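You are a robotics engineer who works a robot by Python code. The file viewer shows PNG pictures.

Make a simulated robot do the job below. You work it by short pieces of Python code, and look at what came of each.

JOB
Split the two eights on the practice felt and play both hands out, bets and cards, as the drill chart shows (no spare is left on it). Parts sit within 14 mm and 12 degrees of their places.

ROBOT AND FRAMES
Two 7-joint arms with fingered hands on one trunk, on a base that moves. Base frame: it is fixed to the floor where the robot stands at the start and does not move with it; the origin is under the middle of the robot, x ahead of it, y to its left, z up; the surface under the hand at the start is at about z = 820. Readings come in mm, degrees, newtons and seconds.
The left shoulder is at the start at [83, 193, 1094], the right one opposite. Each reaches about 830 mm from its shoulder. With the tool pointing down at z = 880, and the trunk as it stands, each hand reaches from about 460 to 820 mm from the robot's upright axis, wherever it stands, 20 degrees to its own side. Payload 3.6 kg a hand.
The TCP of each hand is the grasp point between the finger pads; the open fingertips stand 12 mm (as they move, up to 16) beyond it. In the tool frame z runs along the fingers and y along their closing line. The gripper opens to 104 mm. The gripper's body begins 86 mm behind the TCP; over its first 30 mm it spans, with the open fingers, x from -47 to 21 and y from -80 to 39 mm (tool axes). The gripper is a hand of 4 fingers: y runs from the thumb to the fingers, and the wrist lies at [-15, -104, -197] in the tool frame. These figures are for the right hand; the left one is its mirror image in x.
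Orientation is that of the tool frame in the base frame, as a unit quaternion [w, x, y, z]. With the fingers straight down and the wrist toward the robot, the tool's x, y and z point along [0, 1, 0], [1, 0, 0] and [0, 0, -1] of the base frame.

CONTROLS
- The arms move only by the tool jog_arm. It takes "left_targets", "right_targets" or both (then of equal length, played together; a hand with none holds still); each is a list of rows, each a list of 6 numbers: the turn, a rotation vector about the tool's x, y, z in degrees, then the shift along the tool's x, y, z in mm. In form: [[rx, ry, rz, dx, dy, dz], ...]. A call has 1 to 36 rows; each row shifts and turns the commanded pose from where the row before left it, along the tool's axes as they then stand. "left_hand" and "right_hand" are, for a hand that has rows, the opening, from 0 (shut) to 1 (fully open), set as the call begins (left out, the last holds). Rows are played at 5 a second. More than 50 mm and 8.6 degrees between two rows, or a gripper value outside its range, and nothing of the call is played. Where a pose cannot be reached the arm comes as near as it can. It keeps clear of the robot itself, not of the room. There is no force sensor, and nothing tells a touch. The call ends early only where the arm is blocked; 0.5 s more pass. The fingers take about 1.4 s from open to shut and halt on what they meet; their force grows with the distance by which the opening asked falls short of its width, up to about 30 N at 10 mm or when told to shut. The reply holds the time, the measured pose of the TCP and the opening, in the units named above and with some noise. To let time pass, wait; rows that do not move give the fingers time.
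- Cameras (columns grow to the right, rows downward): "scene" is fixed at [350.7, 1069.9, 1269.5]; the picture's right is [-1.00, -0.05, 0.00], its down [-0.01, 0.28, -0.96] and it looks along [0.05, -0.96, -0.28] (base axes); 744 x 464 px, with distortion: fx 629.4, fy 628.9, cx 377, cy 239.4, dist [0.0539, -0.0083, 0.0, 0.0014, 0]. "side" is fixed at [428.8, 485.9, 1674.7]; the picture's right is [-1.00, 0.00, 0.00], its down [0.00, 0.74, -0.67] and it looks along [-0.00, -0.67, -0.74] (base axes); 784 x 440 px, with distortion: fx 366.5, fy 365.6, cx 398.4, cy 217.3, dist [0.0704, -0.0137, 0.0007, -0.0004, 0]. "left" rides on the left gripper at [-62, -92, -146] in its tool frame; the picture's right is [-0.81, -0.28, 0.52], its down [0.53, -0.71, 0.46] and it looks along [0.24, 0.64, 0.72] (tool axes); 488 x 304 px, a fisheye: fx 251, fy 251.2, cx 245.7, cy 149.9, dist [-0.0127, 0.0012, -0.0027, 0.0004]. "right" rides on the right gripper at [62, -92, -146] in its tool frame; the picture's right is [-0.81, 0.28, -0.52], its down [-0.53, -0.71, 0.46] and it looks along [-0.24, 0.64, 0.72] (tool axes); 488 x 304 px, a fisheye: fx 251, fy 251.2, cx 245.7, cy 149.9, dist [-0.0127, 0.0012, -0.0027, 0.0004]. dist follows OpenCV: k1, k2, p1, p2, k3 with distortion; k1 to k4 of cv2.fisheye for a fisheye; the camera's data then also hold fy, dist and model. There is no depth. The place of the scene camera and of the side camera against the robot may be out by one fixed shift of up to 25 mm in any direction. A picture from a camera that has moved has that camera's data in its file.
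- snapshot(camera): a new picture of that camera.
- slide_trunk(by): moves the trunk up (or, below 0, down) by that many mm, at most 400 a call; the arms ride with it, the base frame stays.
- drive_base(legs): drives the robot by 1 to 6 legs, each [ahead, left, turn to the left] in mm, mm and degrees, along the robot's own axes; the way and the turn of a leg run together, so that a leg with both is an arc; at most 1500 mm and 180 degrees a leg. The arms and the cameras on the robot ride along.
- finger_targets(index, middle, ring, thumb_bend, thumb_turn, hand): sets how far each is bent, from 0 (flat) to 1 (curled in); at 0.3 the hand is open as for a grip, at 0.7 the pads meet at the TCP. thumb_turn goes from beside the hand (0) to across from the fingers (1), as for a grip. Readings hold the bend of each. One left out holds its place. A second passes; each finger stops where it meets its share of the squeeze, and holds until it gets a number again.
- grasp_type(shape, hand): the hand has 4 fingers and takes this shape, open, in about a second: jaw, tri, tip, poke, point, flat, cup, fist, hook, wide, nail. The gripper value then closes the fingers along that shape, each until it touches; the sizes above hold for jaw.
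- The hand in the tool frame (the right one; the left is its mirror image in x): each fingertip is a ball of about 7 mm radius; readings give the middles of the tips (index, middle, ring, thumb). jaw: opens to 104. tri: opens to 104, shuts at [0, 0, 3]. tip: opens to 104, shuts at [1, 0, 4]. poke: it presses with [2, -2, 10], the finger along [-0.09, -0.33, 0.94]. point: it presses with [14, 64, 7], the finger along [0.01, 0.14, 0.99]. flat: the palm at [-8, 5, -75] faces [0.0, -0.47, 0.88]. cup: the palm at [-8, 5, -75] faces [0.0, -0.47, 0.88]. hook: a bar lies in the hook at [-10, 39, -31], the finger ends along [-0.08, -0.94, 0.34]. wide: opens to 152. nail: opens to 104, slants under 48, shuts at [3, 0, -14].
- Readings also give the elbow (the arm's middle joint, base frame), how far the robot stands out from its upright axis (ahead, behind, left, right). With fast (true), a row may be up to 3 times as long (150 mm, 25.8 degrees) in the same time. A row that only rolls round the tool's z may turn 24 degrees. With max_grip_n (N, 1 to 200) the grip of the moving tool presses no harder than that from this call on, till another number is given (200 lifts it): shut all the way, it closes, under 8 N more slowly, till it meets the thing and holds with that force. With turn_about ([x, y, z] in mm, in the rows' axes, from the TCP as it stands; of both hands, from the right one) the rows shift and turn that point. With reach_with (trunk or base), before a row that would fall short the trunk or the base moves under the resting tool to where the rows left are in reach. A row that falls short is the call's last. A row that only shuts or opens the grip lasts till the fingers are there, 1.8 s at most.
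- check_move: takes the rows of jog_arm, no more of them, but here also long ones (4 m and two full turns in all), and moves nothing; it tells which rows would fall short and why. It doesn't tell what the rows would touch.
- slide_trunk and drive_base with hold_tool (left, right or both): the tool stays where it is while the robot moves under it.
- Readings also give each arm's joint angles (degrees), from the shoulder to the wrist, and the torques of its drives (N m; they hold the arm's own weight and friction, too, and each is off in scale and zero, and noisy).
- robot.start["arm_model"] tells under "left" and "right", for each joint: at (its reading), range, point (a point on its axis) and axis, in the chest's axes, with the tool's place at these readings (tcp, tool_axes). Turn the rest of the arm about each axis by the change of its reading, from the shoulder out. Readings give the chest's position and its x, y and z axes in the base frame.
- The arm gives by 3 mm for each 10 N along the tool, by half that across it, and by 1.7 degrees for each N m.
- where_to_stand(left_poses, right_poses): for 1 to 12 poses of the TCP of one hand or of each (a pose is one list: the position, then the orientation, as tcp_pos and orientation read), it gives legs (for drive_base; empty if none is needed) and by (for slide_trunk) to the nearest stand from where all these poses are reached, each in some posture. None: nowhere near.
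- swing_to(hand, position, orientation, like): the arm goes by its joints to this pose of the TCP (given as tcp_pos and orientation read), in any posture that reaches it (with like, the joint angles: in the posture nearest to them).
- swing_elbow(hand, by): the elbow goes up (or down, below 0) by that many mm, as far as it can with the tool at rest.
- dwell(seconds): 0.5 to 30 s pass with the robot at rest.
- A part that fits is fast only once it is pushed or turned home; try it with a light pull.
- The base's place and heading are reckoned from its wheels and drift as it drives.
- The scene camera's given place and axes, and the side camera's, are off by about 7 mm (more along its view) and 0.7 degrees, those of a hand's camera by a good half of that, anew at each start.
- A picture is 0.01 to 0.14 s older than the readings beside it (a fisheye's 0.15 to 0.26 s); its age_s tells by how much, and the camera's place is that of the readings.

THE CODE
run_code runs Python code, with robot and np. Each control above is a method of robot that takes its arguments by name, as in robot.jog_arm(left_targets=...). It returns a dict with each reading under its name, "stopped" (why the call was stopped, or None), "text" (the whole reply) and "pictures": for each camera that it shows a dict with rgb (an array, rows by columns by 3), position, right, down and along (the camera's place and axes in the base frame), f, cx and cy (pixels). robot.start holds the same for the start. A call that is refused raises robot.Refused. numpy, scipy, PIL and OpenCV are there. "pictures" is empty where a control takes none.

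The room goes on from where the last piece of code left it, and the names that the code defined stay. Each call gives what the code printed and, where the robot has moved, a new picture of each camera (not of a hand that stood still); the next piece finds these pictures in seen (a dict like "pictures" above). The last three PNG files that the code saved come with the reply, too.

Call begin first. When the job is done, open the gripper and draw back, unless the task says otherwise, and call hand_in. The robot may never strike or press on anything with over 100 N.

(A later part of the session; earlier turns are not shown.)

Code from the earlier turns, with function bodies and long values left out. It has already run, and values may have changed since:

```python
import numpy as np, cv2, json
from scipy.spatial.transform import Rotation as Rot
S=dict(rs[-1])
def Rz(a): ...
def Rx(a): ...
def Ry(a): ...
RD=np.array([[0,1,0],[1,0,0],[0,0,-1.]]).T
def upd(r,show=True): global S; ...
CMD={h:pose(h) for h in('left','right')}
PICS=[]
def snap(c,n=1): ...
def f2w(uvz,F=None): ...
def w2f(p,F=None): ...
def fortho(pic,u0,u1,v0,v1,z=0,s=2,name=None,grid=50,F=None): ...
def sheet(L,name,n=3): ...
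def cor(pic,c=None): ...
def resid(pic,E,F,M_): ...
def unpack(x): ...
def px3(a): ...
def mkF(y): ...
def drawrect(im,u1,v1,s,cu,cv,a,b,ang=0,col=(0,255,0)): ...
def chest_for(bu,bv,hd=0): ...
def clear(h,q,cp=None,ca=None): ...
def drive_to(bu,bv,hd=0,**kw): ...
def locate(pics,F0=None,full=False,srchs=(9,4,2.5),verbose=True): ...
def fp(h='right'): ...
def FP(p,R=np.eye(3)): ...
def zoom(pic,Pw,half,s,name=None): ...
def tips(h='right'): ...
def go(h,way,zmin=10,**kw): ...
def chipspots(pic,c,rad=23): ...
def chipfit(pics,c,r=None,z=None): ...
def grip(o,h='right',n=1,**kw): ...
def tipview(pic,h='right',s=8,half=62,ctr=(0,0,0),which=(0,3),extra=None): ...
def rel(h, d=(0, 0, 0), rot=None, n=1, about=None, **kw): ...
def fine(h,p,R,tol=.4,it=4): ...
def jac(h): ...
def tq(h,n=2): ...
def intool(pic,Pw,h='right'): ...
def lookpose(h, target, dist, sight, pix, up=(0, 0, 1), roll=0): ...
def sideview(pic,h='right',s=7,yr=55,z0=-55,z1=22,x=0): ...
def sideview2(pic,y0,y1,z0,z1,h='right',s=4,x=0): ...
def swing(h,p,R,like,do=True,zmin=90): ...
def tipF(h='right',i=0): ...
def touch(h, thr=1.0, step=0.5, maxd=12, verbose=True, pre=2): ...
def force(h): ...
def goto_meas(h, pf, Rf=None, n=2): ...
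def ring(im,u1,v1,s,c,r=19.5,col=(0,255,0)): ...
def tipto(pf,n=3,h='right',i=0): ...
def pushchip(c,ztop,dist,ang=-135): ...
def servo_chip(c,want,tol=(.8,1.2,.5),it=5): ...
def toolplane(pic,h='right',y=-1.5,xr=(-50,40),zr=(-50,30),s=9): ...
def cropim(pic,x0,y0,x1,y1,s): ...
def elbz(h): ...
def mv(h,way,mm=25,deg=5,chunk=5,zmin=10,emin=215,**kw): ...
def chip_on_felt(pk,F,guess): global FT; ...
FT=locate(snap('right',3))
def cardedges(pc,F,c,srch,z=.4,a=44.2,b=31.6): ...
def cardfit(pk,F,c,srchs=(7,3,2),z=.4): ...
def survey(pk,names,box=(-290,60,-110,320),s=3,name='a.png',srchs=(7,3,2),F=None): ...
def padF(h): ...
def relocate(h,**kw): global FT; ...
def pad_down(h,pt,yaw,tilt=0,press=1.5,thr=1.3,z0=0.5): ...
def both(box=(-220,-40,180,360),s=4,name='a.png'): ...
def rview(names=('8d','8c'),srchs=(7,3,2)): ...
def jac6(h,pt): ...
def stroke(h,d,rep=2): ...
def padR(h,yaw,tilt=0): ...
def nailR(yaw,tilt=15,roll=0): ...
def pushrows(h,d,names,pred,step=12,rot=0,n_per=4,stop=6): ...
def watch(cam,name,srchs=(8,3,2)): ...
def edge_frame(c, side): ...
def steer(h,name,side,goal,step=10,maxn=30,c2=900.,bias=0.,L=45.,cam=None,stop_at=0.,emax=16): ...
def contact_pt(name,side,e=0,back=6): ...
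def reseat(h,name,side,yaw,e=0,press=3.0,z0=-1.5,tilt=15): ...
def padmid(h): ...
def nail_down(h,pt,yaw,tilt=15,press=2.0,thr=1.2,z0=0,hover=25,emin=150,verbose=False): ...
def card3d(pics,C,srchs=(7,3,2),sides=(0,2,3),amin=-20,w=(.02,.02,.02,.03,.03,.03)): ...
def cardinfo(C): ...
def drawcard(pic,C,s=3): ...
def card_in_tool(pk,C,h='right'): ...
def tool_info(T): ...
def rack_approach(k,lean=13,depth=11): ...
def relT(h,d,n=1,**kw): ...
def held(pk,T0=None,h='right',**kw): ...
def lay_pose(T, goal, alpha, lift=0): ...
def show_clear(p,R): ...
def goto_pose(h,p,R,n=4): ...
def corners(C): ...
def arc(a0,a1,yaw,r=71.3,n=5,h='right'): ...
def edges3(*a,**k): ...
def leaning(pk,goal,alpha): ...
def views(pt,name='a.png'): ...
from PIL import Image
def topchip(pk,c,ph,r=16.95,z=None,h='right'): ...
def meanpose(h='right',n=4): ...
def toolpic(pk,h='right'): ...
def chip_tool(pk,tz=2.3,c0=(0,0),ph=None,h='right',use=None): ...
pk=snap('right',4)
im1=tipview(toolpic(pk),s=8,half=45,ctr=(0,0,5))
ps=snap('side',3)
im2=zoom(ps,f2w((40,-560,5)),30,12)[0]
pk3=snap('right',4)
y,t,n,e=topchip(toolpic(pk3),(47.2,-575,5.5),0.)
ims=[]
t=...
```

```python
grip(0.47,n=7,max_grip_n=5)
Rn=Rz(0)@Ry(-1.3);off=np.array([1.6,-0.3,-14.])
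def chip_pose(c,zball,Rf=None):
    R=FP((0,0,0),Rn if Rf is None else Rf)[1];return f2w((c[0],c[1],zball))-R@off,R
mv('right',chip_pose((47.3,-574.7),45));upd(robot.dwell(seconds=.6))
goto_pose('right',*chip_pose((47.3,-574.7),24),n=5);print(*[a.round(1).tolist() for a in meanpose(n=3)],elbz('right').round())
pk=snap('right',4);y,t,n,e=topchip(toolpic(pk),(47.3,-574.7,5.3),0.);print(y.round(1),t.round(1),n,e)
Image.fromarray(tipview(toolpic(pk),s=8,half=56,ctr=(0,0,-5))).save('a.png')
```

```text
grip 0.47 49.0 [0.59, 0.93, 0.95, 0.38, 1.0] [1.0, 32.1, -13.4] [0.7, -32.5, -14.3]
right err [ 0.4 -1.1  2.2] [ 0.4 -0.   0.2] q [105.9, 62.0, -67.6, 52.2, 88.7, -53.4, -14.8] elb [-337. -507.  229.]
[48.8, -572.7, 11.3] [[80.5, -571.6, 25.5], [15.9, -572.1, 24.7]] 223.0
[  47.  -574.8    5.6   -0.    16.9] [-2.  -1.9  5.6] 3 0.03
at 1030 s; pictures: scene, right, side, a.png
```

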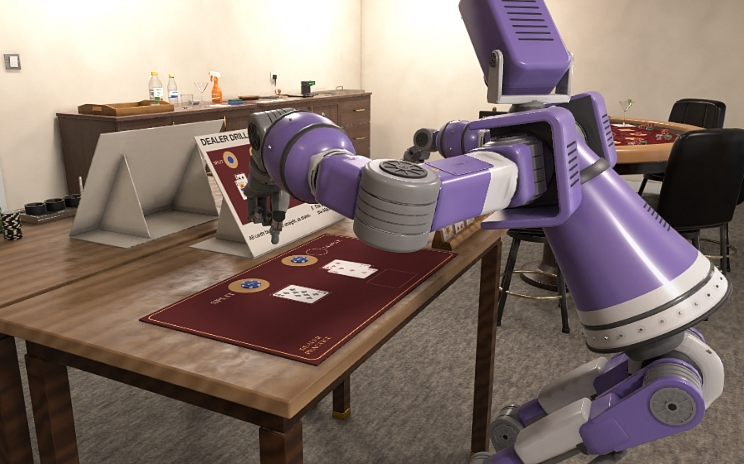

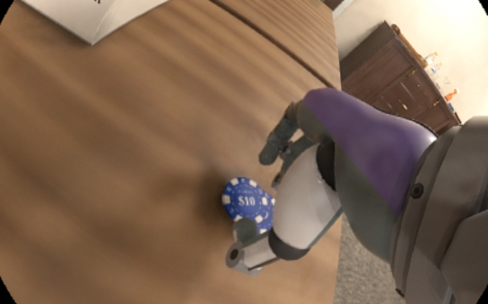

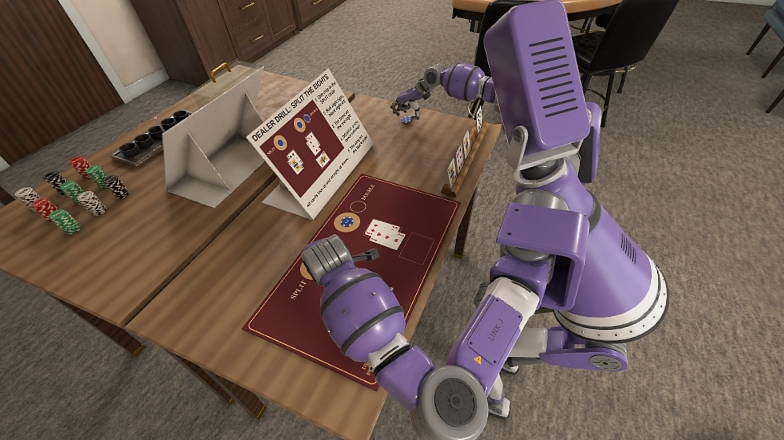

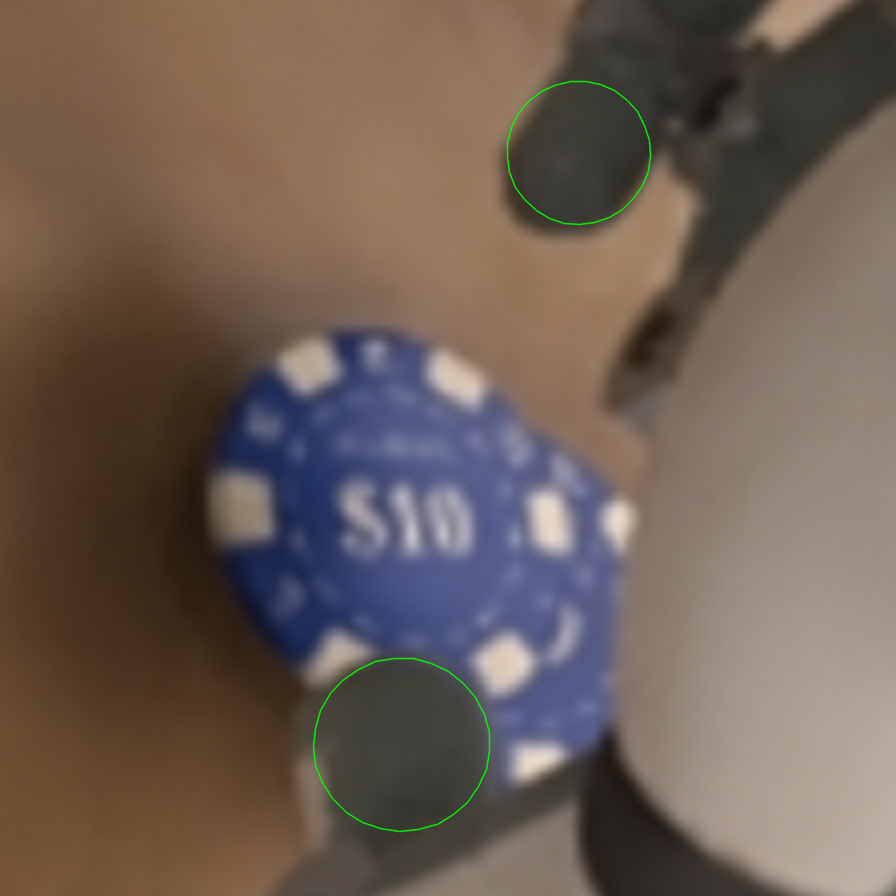

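```python
rel('right',(0,68,0),n=6);rel('right',(0,0,-12),n=6);upd(robot.dwell(seconds=.5))
print(*[a.round(1).tolist() for a in meanpose(n=2)],elbz('right').round())
touch('right',thr=2.0,maxd=12);pT,tT=meanpose(n=5);print(pT.round(1),tT.round(1).tolist(),force('right'),elbz('right').round(),np.array(S['right_fingertips'])[[0,3]])
pk=snap('right',4);Image.fromarray(tipview(toolpic(pk),s=8,half=56,ctr=(0,0,-5))).save('a.png')
rel('right',(0,0,24),n=4)
```

```text
[47.8, -505.5, -1.4] [[79.6, -504.4, 12.8], [15.0, -504.9, 12.0]] 224.0
[(-4.5, -2.7, 0.1), (-5.0, -2.7, 0.0), (-5.5, -4.4, 0.6), (-6.0, -4.5, 0.2), (-6.5, -5.1, 0.4), (-7.0, -5.1, 0.0), (-7.5, -5.8, 0.5), (-8.0, -5.8, 0.1), (-8.5, -6.2, 0.6), (-9.0, -7.0, -0.5), (-9.5, -6.9, -0.3), (-10.0, -7.5, 0.5), (-10.5, -8.8, 0.3), (-11.0, -10.0, 0.8), (-11.5, -9.8, 2.6)]
[  50.2 -506.    -9.8] [[81.9, -504.8, 4.4], [17.7, -506.1, 3.5]] 2.3 220.0 [[  1.   32.1 -13.4]
 [  0.8 -32.  -14.6]]
at 1047 s; pictures: scene, right, side, a.png
```

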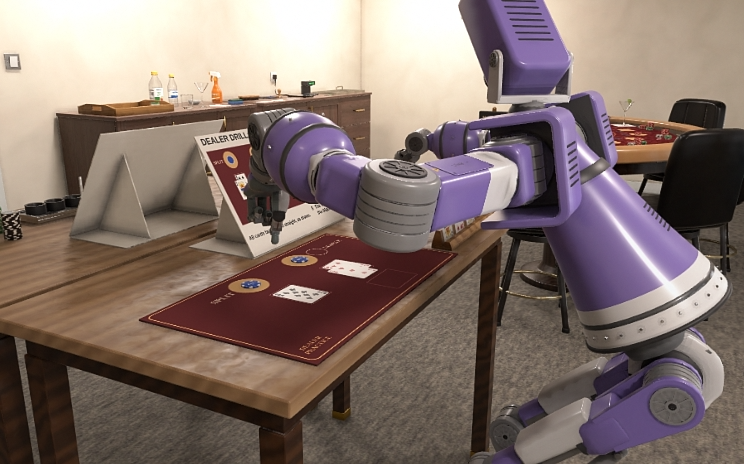

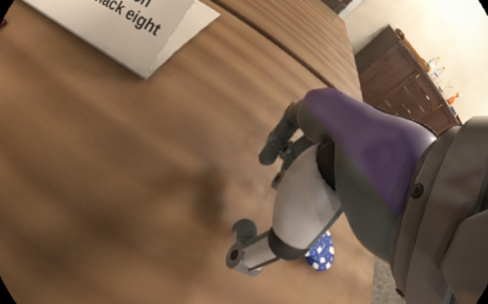

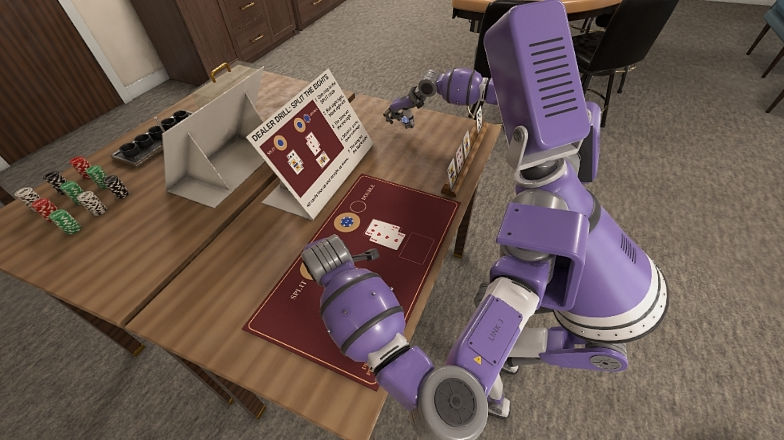

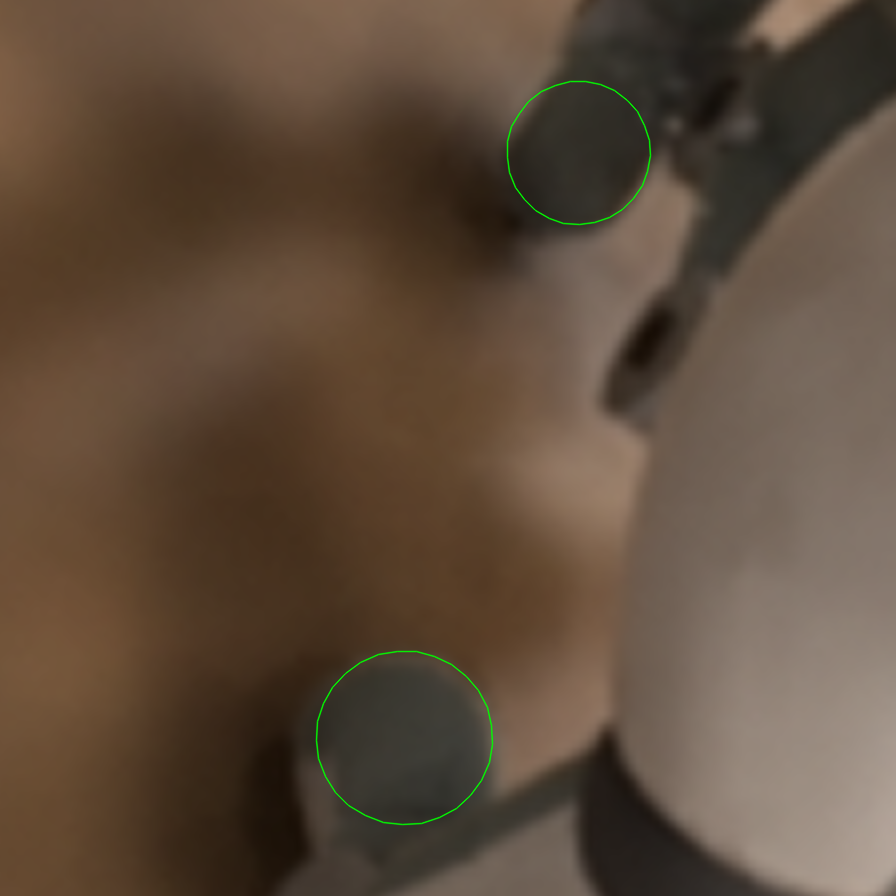

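```python
def settle_to(target,h='right',it=2,n=3,tol=.5):
    for i in range(it):
        p,t=meanpose(h,n);d=np.array(target)-np.r_[t.mean(0)[:2],p[2]];print('at',p.round(1),'mid',t.mean(0).round(1),'d',d.round(1))
        if np.abs(d).max()<tol: break
        rel(h,d,n=max(2,int(np.linalg.norm(d)/2)))
rel('right',(-1,-68.5,0),n=7)
settle_to((47.2,-574.7,8),it=2)
pk=snap('right',4);y,t,n,e=topchip(toolpic(pk),(47.3,-574.7,5.3),0.,z=5.3);print(y.round(1),t.round(1),n,e)
im1=tipview(toolpic(pk),s=7,half=56,ctr=(0,0,-5))
settle_to((47.2,-574.7,-3.5),it=1)
p,t=meanpose(n=4);print(p.round(1),t.round(1).tolist(),elbz('right').round())
pk=snap('right',4);y,t,n,e=topchip(toolpic(pk),(47.3,-574.7,5.3),0.,z=5.3);print(y.round(1),t.round(1),n,e)
sheet([im1,tipview(toolpic(pk),s=7,half=56,ctr=(0,0,-5))],'a.png',2)
```

```text
at [  47.8 -573.3   14.8] mid [  47.  -572.1   27.6] d [ 0.2 -2.6 -6.8]
at [  48.2 -575.7    7.3] mid [  47.4 -574.5   20.1] d [-0.2 -0.2  0.7]
[  45.3 -577.6    5.3   -0.    16.8] [ 0.2 -1.6  1.8] 3 0.03
at [  47.  -577.8    7.1] mid [  46.2 -576.6   19.9] d [  1.    1.9 -10.6]
[  48.7 -575.7   -3.9] [[80.5, -574.5, 10.3], [15.4, -574.5, 7.5]] 218.0
[  46.7 -575.9    5.3   -0.    16.8] [-0.2 -1.7 -9.2] 6 0.21
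at 1058 s; pictures: scene, right, side, a.png
```

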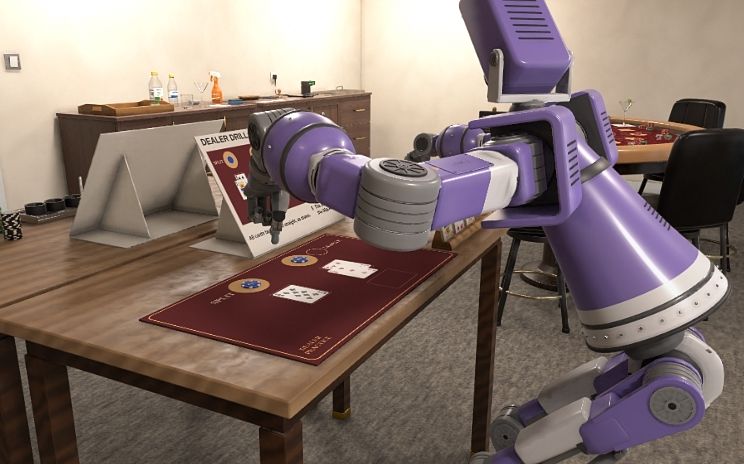

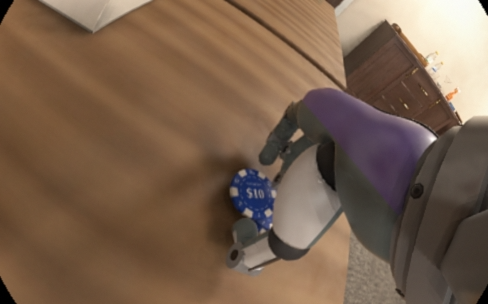

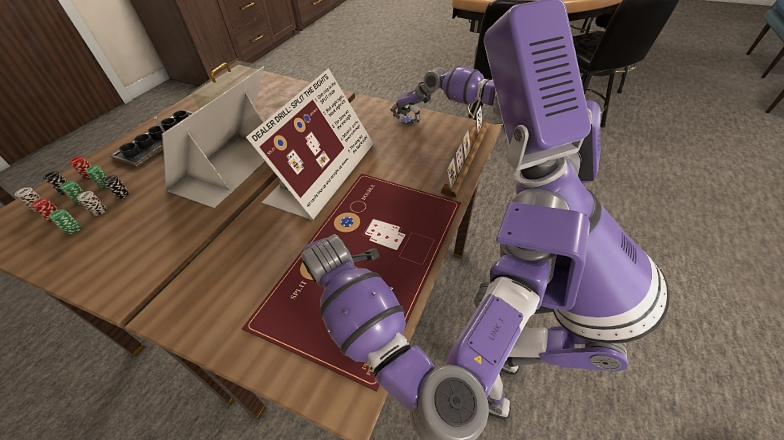

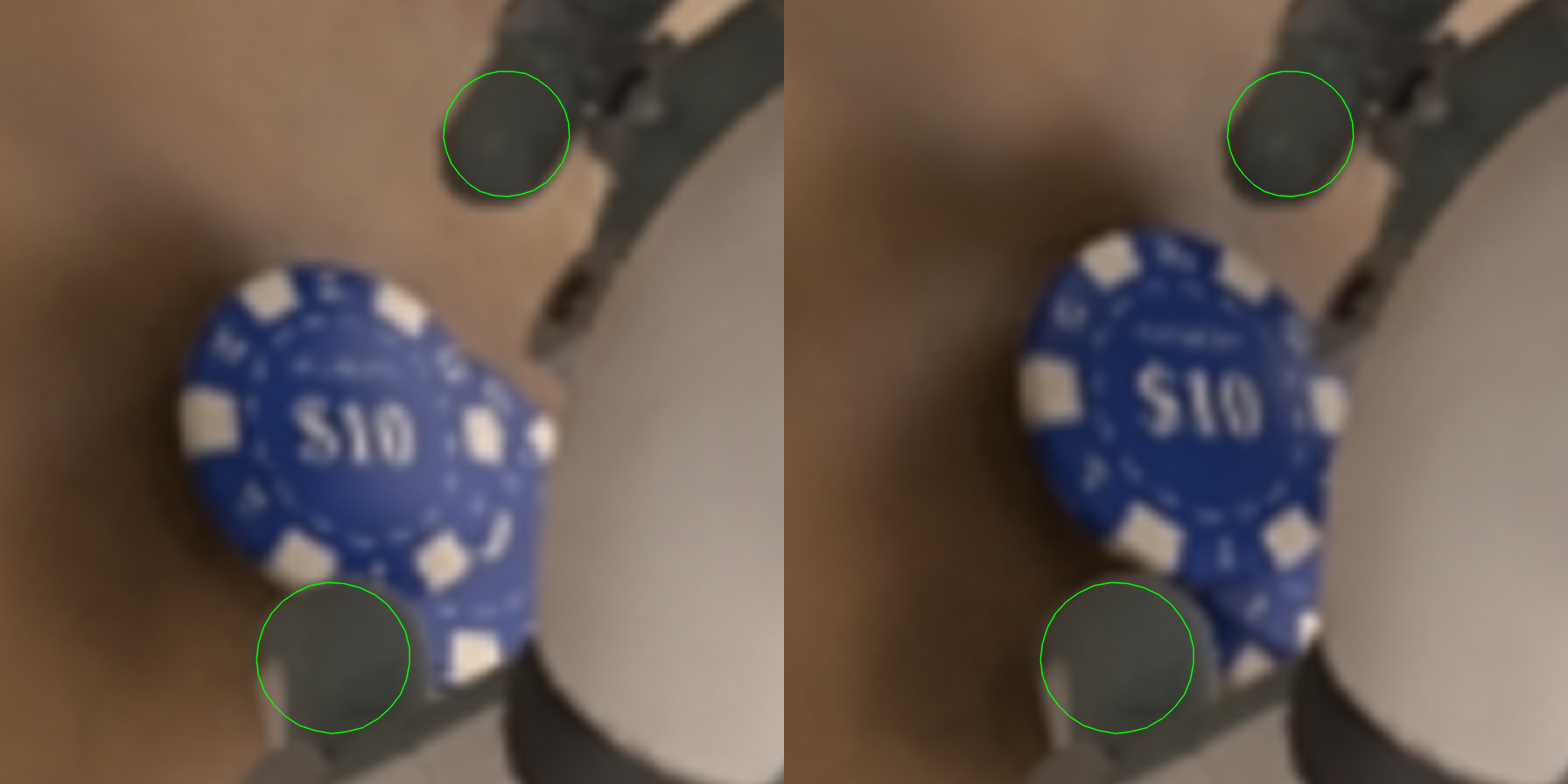

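```python
for i in range(3):
    upd(robot.dwell(seconds=.5));p,R=fp();print(p.round(1),np.degrees(Rot.from_matrix(R@RD.T).as_rotvec()).round(2),np.array(S['right_fingertips'])[[0,1,3]].tolist(),force('right'))
print('cmd',w2f(CMD['right'][0]).round(1),np.degrees(Rot.from_matrix(FT['R'].T@CMD['right'][1]@RD.T).as_rotvec()).round(2))
pk=snap('right',6);pt=cor(toolpic(pk))
sheet([fortho(cor(toolpic(PICS[-3])),15,80,-610,-545,5.3,10,grid=10),fortho(pt,15,80,-610,-545,5.3,10,grid=10)],'a.png',2)
```

```text
[  48.7 -575.7   -3.9] [-0.14 -1.52  0.23] [[1.0, 32.1, -13.4], [-8.9, -4.3, -47.1], [1.3, -33.0, -12.3]] 0.5
[  48.7 -575.7   -3.9] [-0.14 -1.52  0.23] [[1.0, 32.1, -13.4], [-8.9, -4.3, -47.1], [1.3, -33.0, -12.3]] 0.5
[  48.7 -575.7   -3.9] [-0.14 -1.52  0.23] [[1.0, 32.1, -13.4], [-8.9, -4.3, -47.1], [1.3, -33.0, -12.3]] 0.7
cmd [  46.6 -575.5   -4.2] [-0.21 -1.41 -0.17]
at 1060 s; pictures: scene, side, a.png
```

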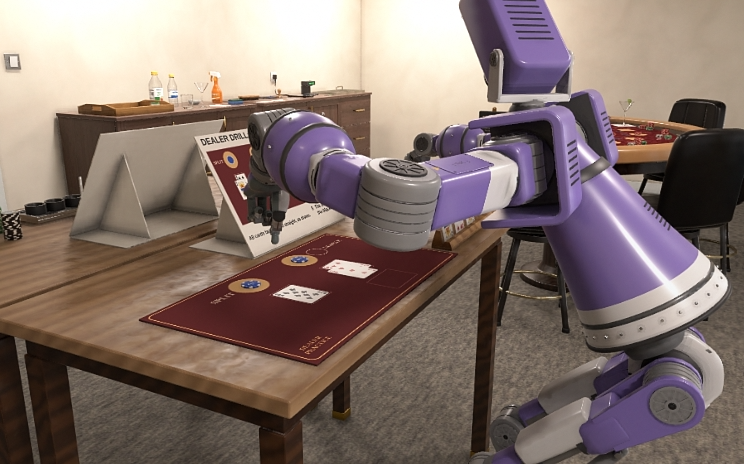

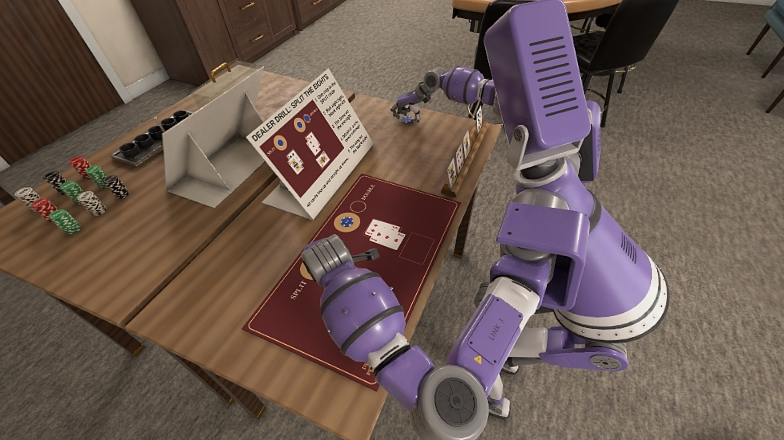

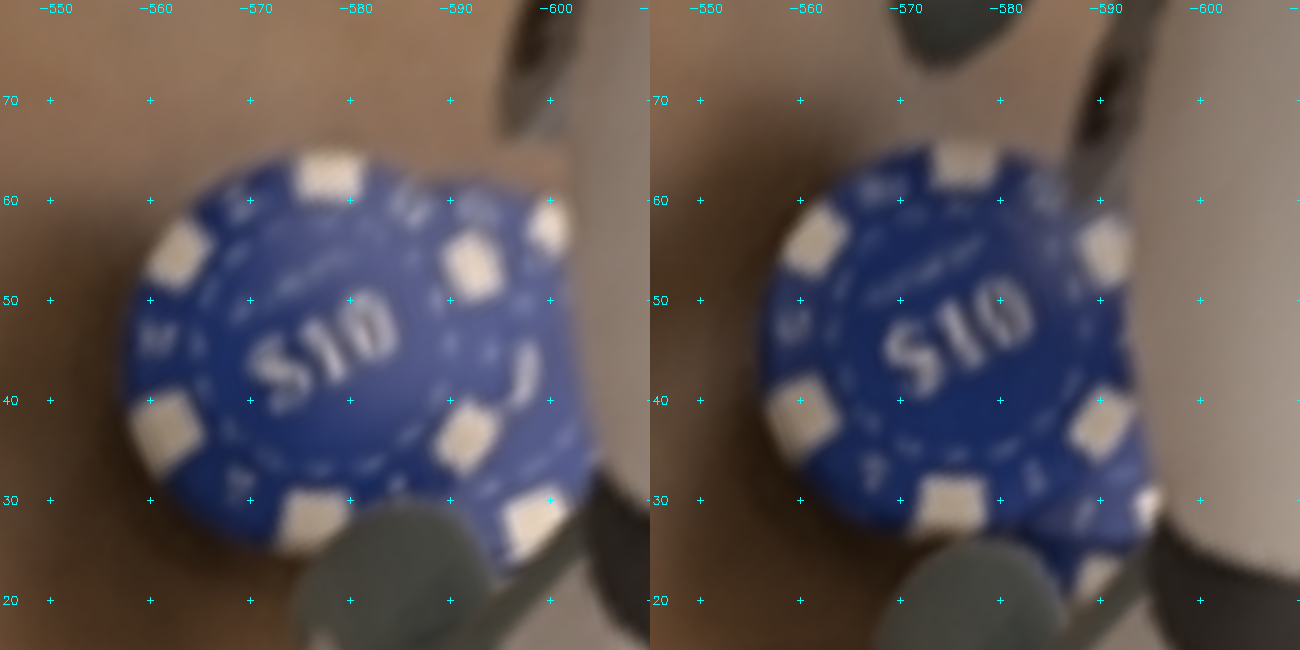

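```python
relT('right',(-1.5,-1.3,1.6),n=3);upd(robot.dwell(seconds=.6));print(fp()[0].round(1),force('right'))
pk=snap('right',5);print(chip_tool(pk,tz=-10));im1=tipview(toolpic(pk),s=7,half=50,ctr=(0,0,-10))
grip(0.24,n=9,max_grip_n=4);upd(robot.dwell(seconds=.6));print(S['right_opening'],force('right'))
pk=snap('right',5);im2=tipview(toolpic(pk),s=7,half=50,ctr=(0,0,-10))
sheet([im1,im2],'a.png',2)
print(chip_tool(pk,tz=-10))
```

```text
[  48.1 -577.    -4.9] 0.6
(array([  1. ,  -1.3, -10. ]), array([-0.03, 16.94]), 5, np.float64(0.16))
grip 0.24 33.2 [0.69, 0.98, 1.0, 0.5, 1.0] [1.9, 24.3, -14.2] [2.3, -25.1, -14.5]
33.2 1.0
(array([  2. ,  -1.8, -10.1]), array([ 0.06, 16.71]), 2, np.float64(0.0))
at 1064 s; pictures: scene, right, side, a.png
```

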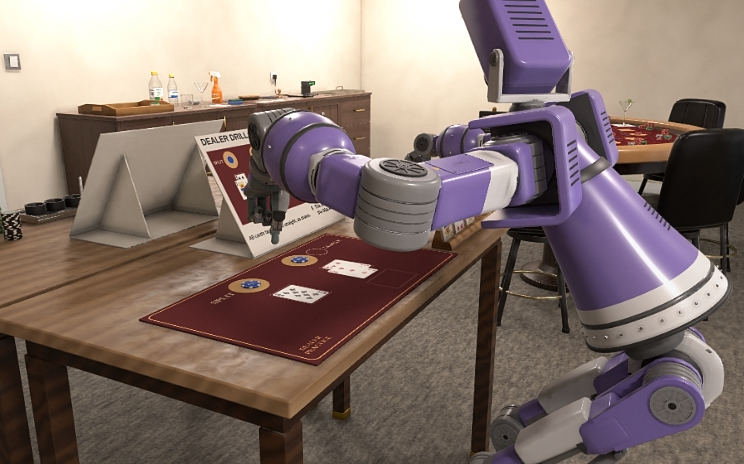

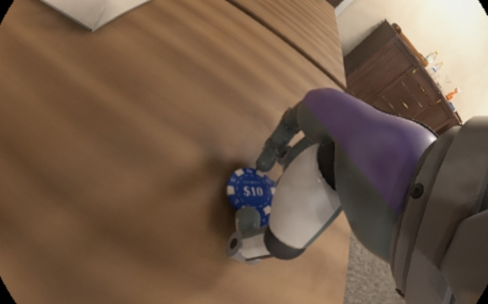

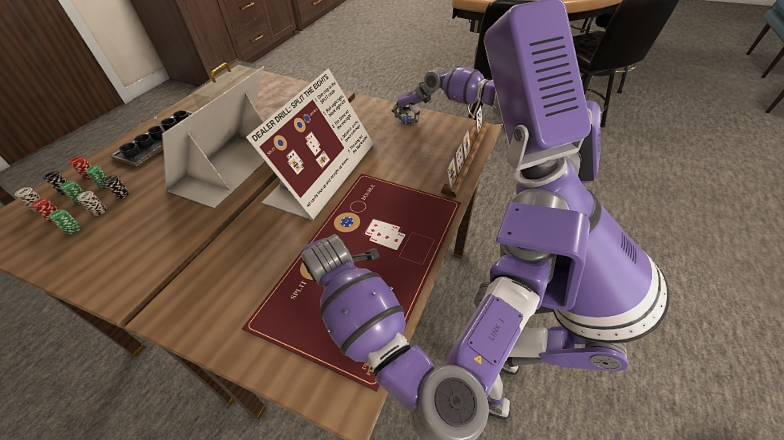

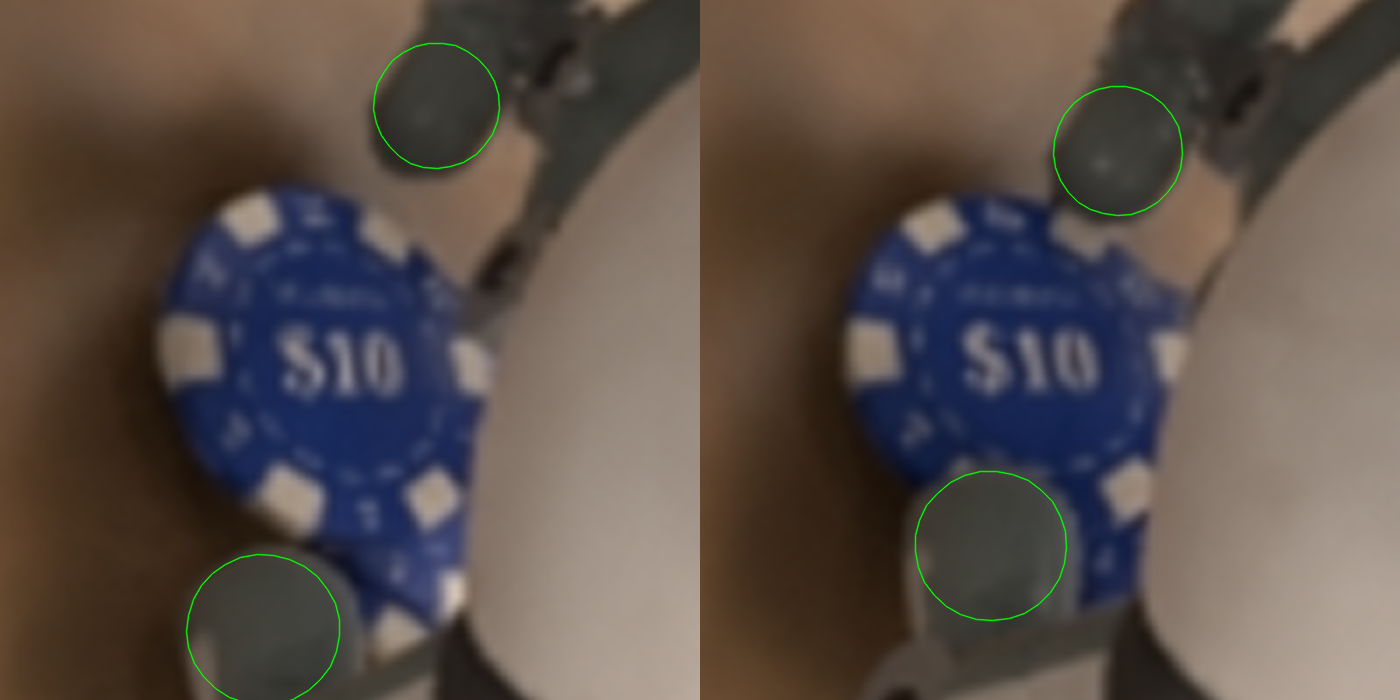

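```python
rel('right',(0,0,9),n=6);upd(robot.dwell(seconds=1.0));print(S['right_opening'],fp()[0].round(1))
pk=snap('right',5);im1=tipview(toolpic(pk),s=7,half=50,ctr=(0,0,-10))
upd(robot.dwell(seconds=3.0));print(S['right_opening'])
pk=snap('right',5);im2=tipview(toolpic(pk),s=7,half=50,ctr=(0,0,-10))
sheet([im1,im2],'a.png',2)
```

```text
33.2 [  46.5 -575.9    5.3]
32.7
at 1069 s; pictures: scene, right, side, a.png
```

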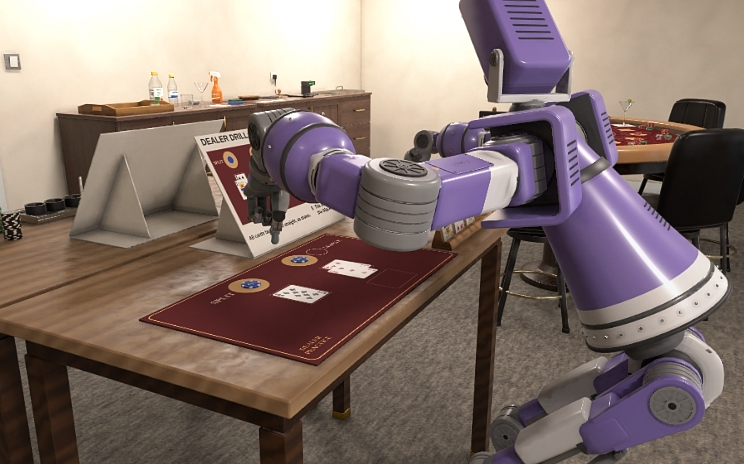

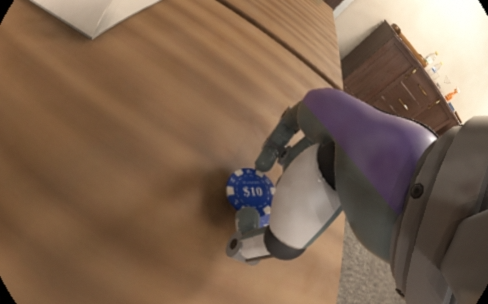

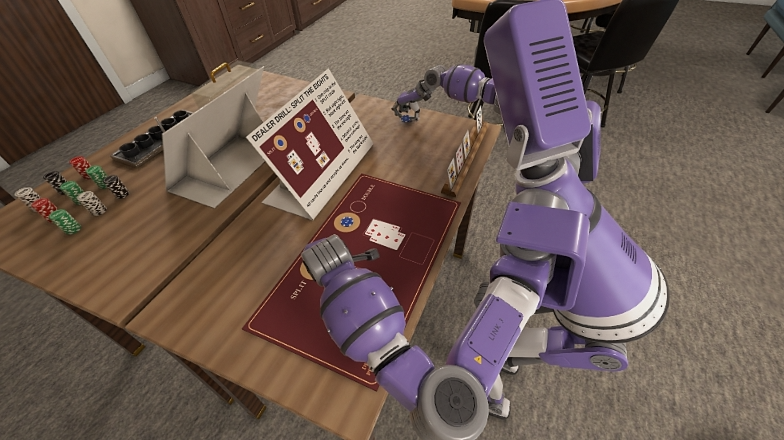

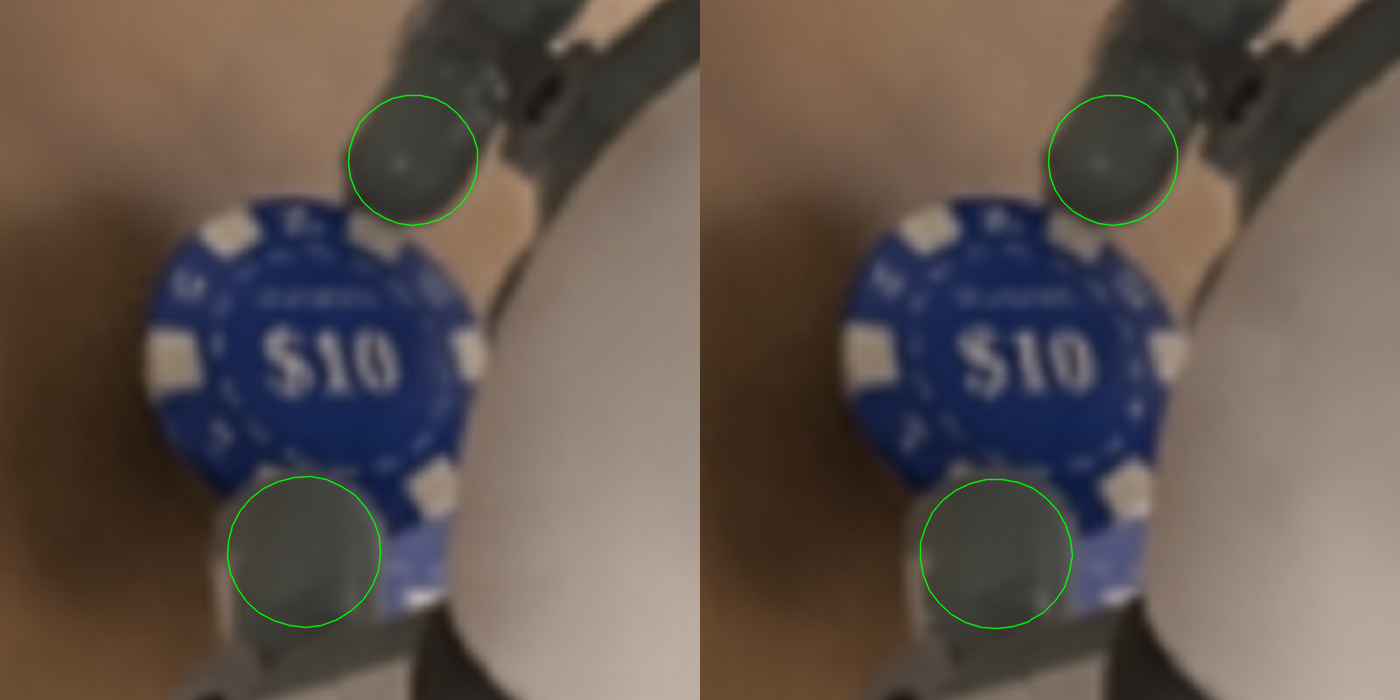

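```python
ims=[]
def leg(p,mm=16):
    mv('right',FP(p,Rn),mm=mm,chunk=36,zmin=5,emin=200);print(S['right_opening'])
    if S['right_opening']<29: raise Exception('chip lost')
rel('right',(0,0,6),n=2)
leg((20,-450,11));ims.append(tipview(toolpic(snap('right',1)),s=5,half=50,ctr=(0,0,-10)))
leg((0,-270,12));ims.append(tipview(toolpic(snap('right',1)),s=5,half=50,ctr=(0,0,-10)))
leg((0,-76,13));pk=relocate('right');ims.append(tipview(toolpic(pk),s=5,half=50,ctr=(0,0,-10)))
print(fp()[0].round(1))
sheet(ims,'a.png',3)
```

```text
right err [3.6 1.4 2. ] [ 0.1 -0.   0.1] q [102.6, 68.7, -74.1, 87.7, 68.5, -50.5, 23.6] elb [-369. -524.  228.]
32.7
right err [ 1.7 -1.4  3.6] [ 0.2 -0.1  0.1] q [102.5, 56.1, -75.0, 107.8, 47.8, -67.5, 55.9] elb [-312. -488.  209.]
32.7
right err [0.9 1.8 4.1] [0.2 0.  0.2] q [106.0, 26.1, -79.4, 101.4, 39.1, -84.0, 73.0] elb [-220. -357.  190.]
32.7
locate: shift [-0.18 -1.13 -1.79  0.16 -0.   -0.  ] n [125] med 0.1
[ -0.  -73.   18.7]
at 1079 s; pictures: scene, right, side, a.png
```

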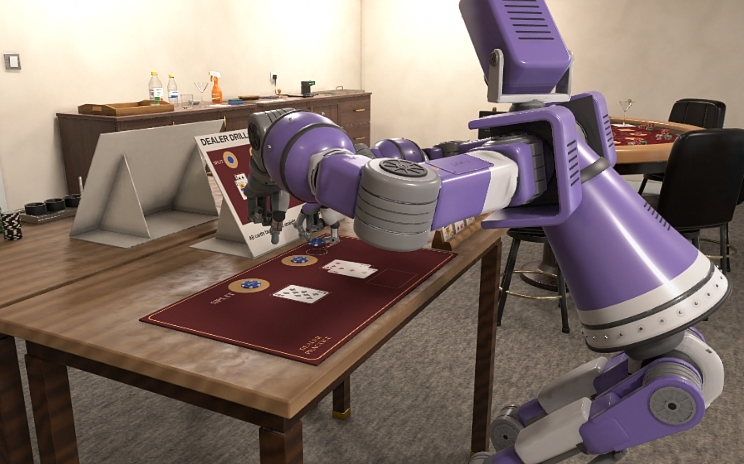

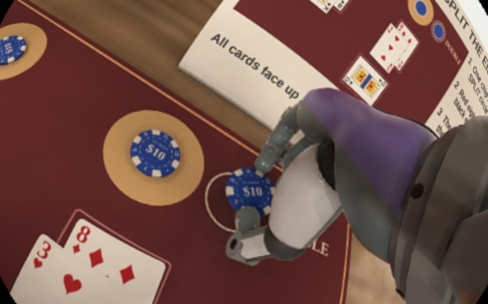

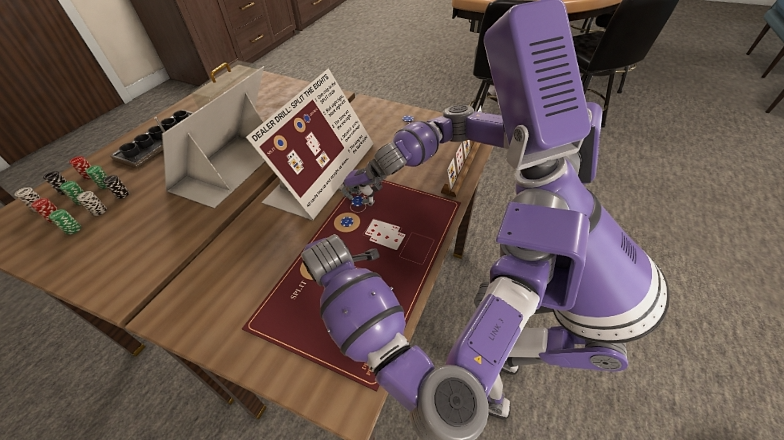

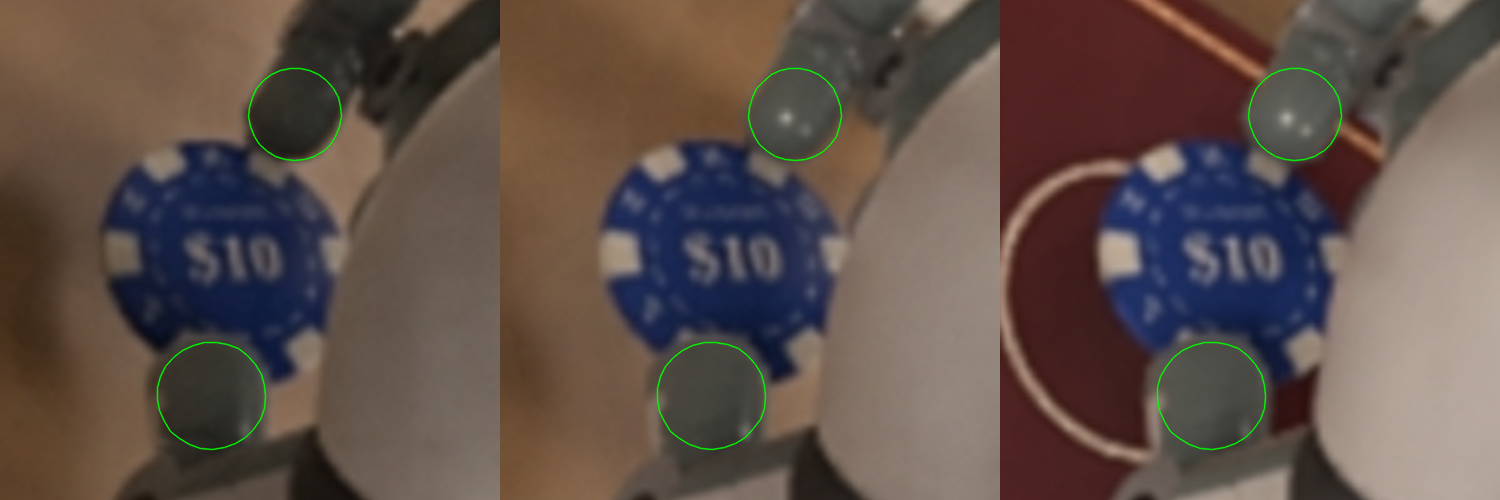

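```python
upd(robot.swing_elbow(hand='right',by=45));print(w2f(S['right_elbow']).round(),S['right_opening'])
pk=relocate('right');p=fp()[0];print(p.round(1))
rel('right',np.array([1.5,-74.5,4])-p,n=6);pk=relocate('right');p=fp()[0];print(p.round(1),S['right_opening'])
im1=tipview(toolpic(pk),s=6,half=50,ctr=(0,0,-10))
rel('right',np.array([1.5,-74.5,0])-p,n=4)
touch('right',thr=1.3,maxd=7);upd(robot.dwell(seconds=.5));print(fp()[0].round(1),S['right_opening'],w2f(S['right_elbow']).round())
pk=snap('right',3);im2=tipview(toolpic(pk),s=6,half=50,ctr=(0,0,-10))
sheet([im1,im2],'a.png',2)
```

```text
[-212. -355.  237.] 32.7
locate: shift [ 0.02  0.08  0.05 -0.   -0.   -0.  ] n [125] med 0.08
[  0.  -73.3  18.6]
locate: shift [ 0.54  1.42  0.62 -0.04  0.   -0.  ] n [115] med 0.09
[  1.  -76.5   2.6] 32.7
[(-4.6, -2.8, 0.1), (-5.1, -2.5, 0.4), (-5.6, -2.5, 0.0), (-6.1, -3.3, 0.3), (-6.6, -3.7, 1.9)]
[  2.5 -75.   -3.7] 32.7 [-212. -355.  224.]
at 1089 s; pictures: scene, right, side, a.png
```

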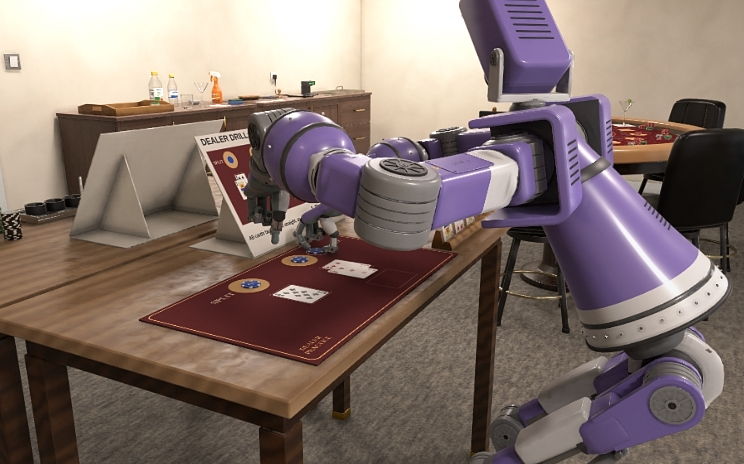

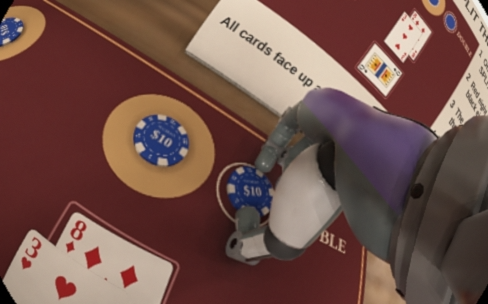

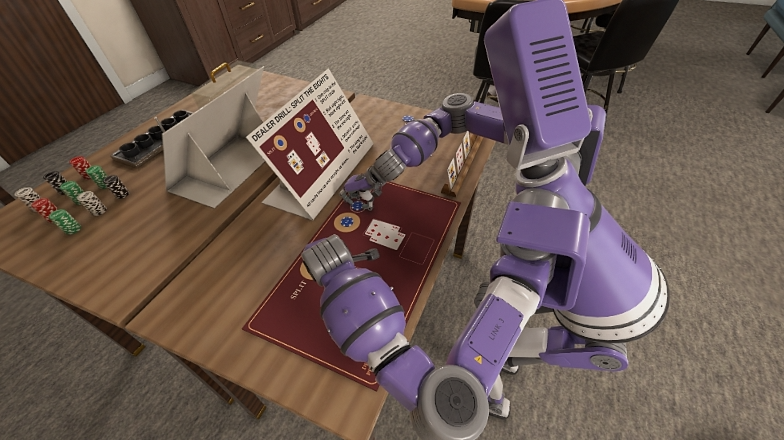

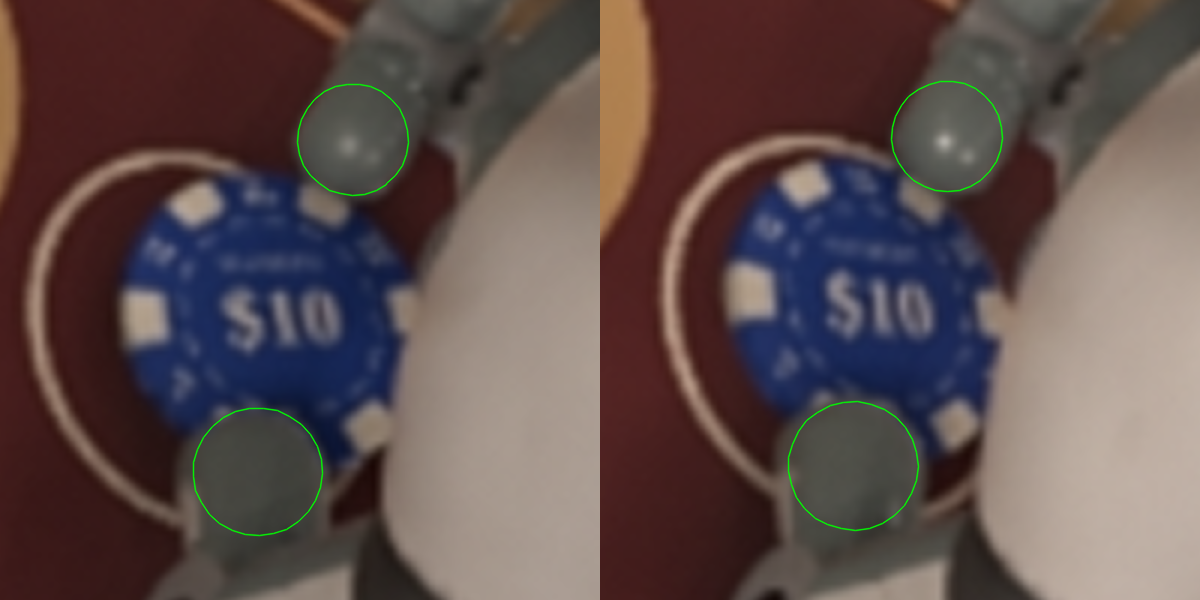

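```python
rel('right',(0,0,0.6))
grip(0.45,n=8,max_grip_n=4);upd(robot.dwell(seconds=.5))
rel('right',(0,0,30),n=5)
mv('right',FP((-40,-130,80),Rz(10)));upd(robot.dwell(seconds=.6))
pk=snap('right',4);F=survey(pk,['3','8d'],box=(-200,60,-130,80),s=4,name='a.png')
print('double chip',chip_on_felt(pk,F,(0,-72)),'bet',chip_on_felt(pk,F,(0,0)))
```

```text
grip 0.45 48.7 [0.6, 0.93, 0.95, 0.39, 1.0] [1.2, 29.9, -12.5] [1.7, -31.0, -13.9]
right err [-2.6  0.6  3.6] [-0.  -0.5  0.2] q [123.8, 42.2, -88.9, 116.3, 57.0, -75.2, 67.8] elb [-251. -432.  276.]
locate: shift [-1.07 -0.27  0.1  -0.05 -0.24  0.01] n [160] med 0.07
3 [-138.8    5.8   -1. ] [7, 15, 30, 12] off target [ 1.2 -2.2 -1. ]
8d [-114.   -13.     2.5] [28, 9, 9, 40] off target [ 1.  -3.   2.5]
double chip (array([  2.3, -73.2]), np.float64(17.13), [6], np.float64(0.11)) bet (array([-0.2, -0. ]), np.float64(16.96), [6], np.float64(0.07))
at 1095 s; pictures: scene, right, side, a.png
```

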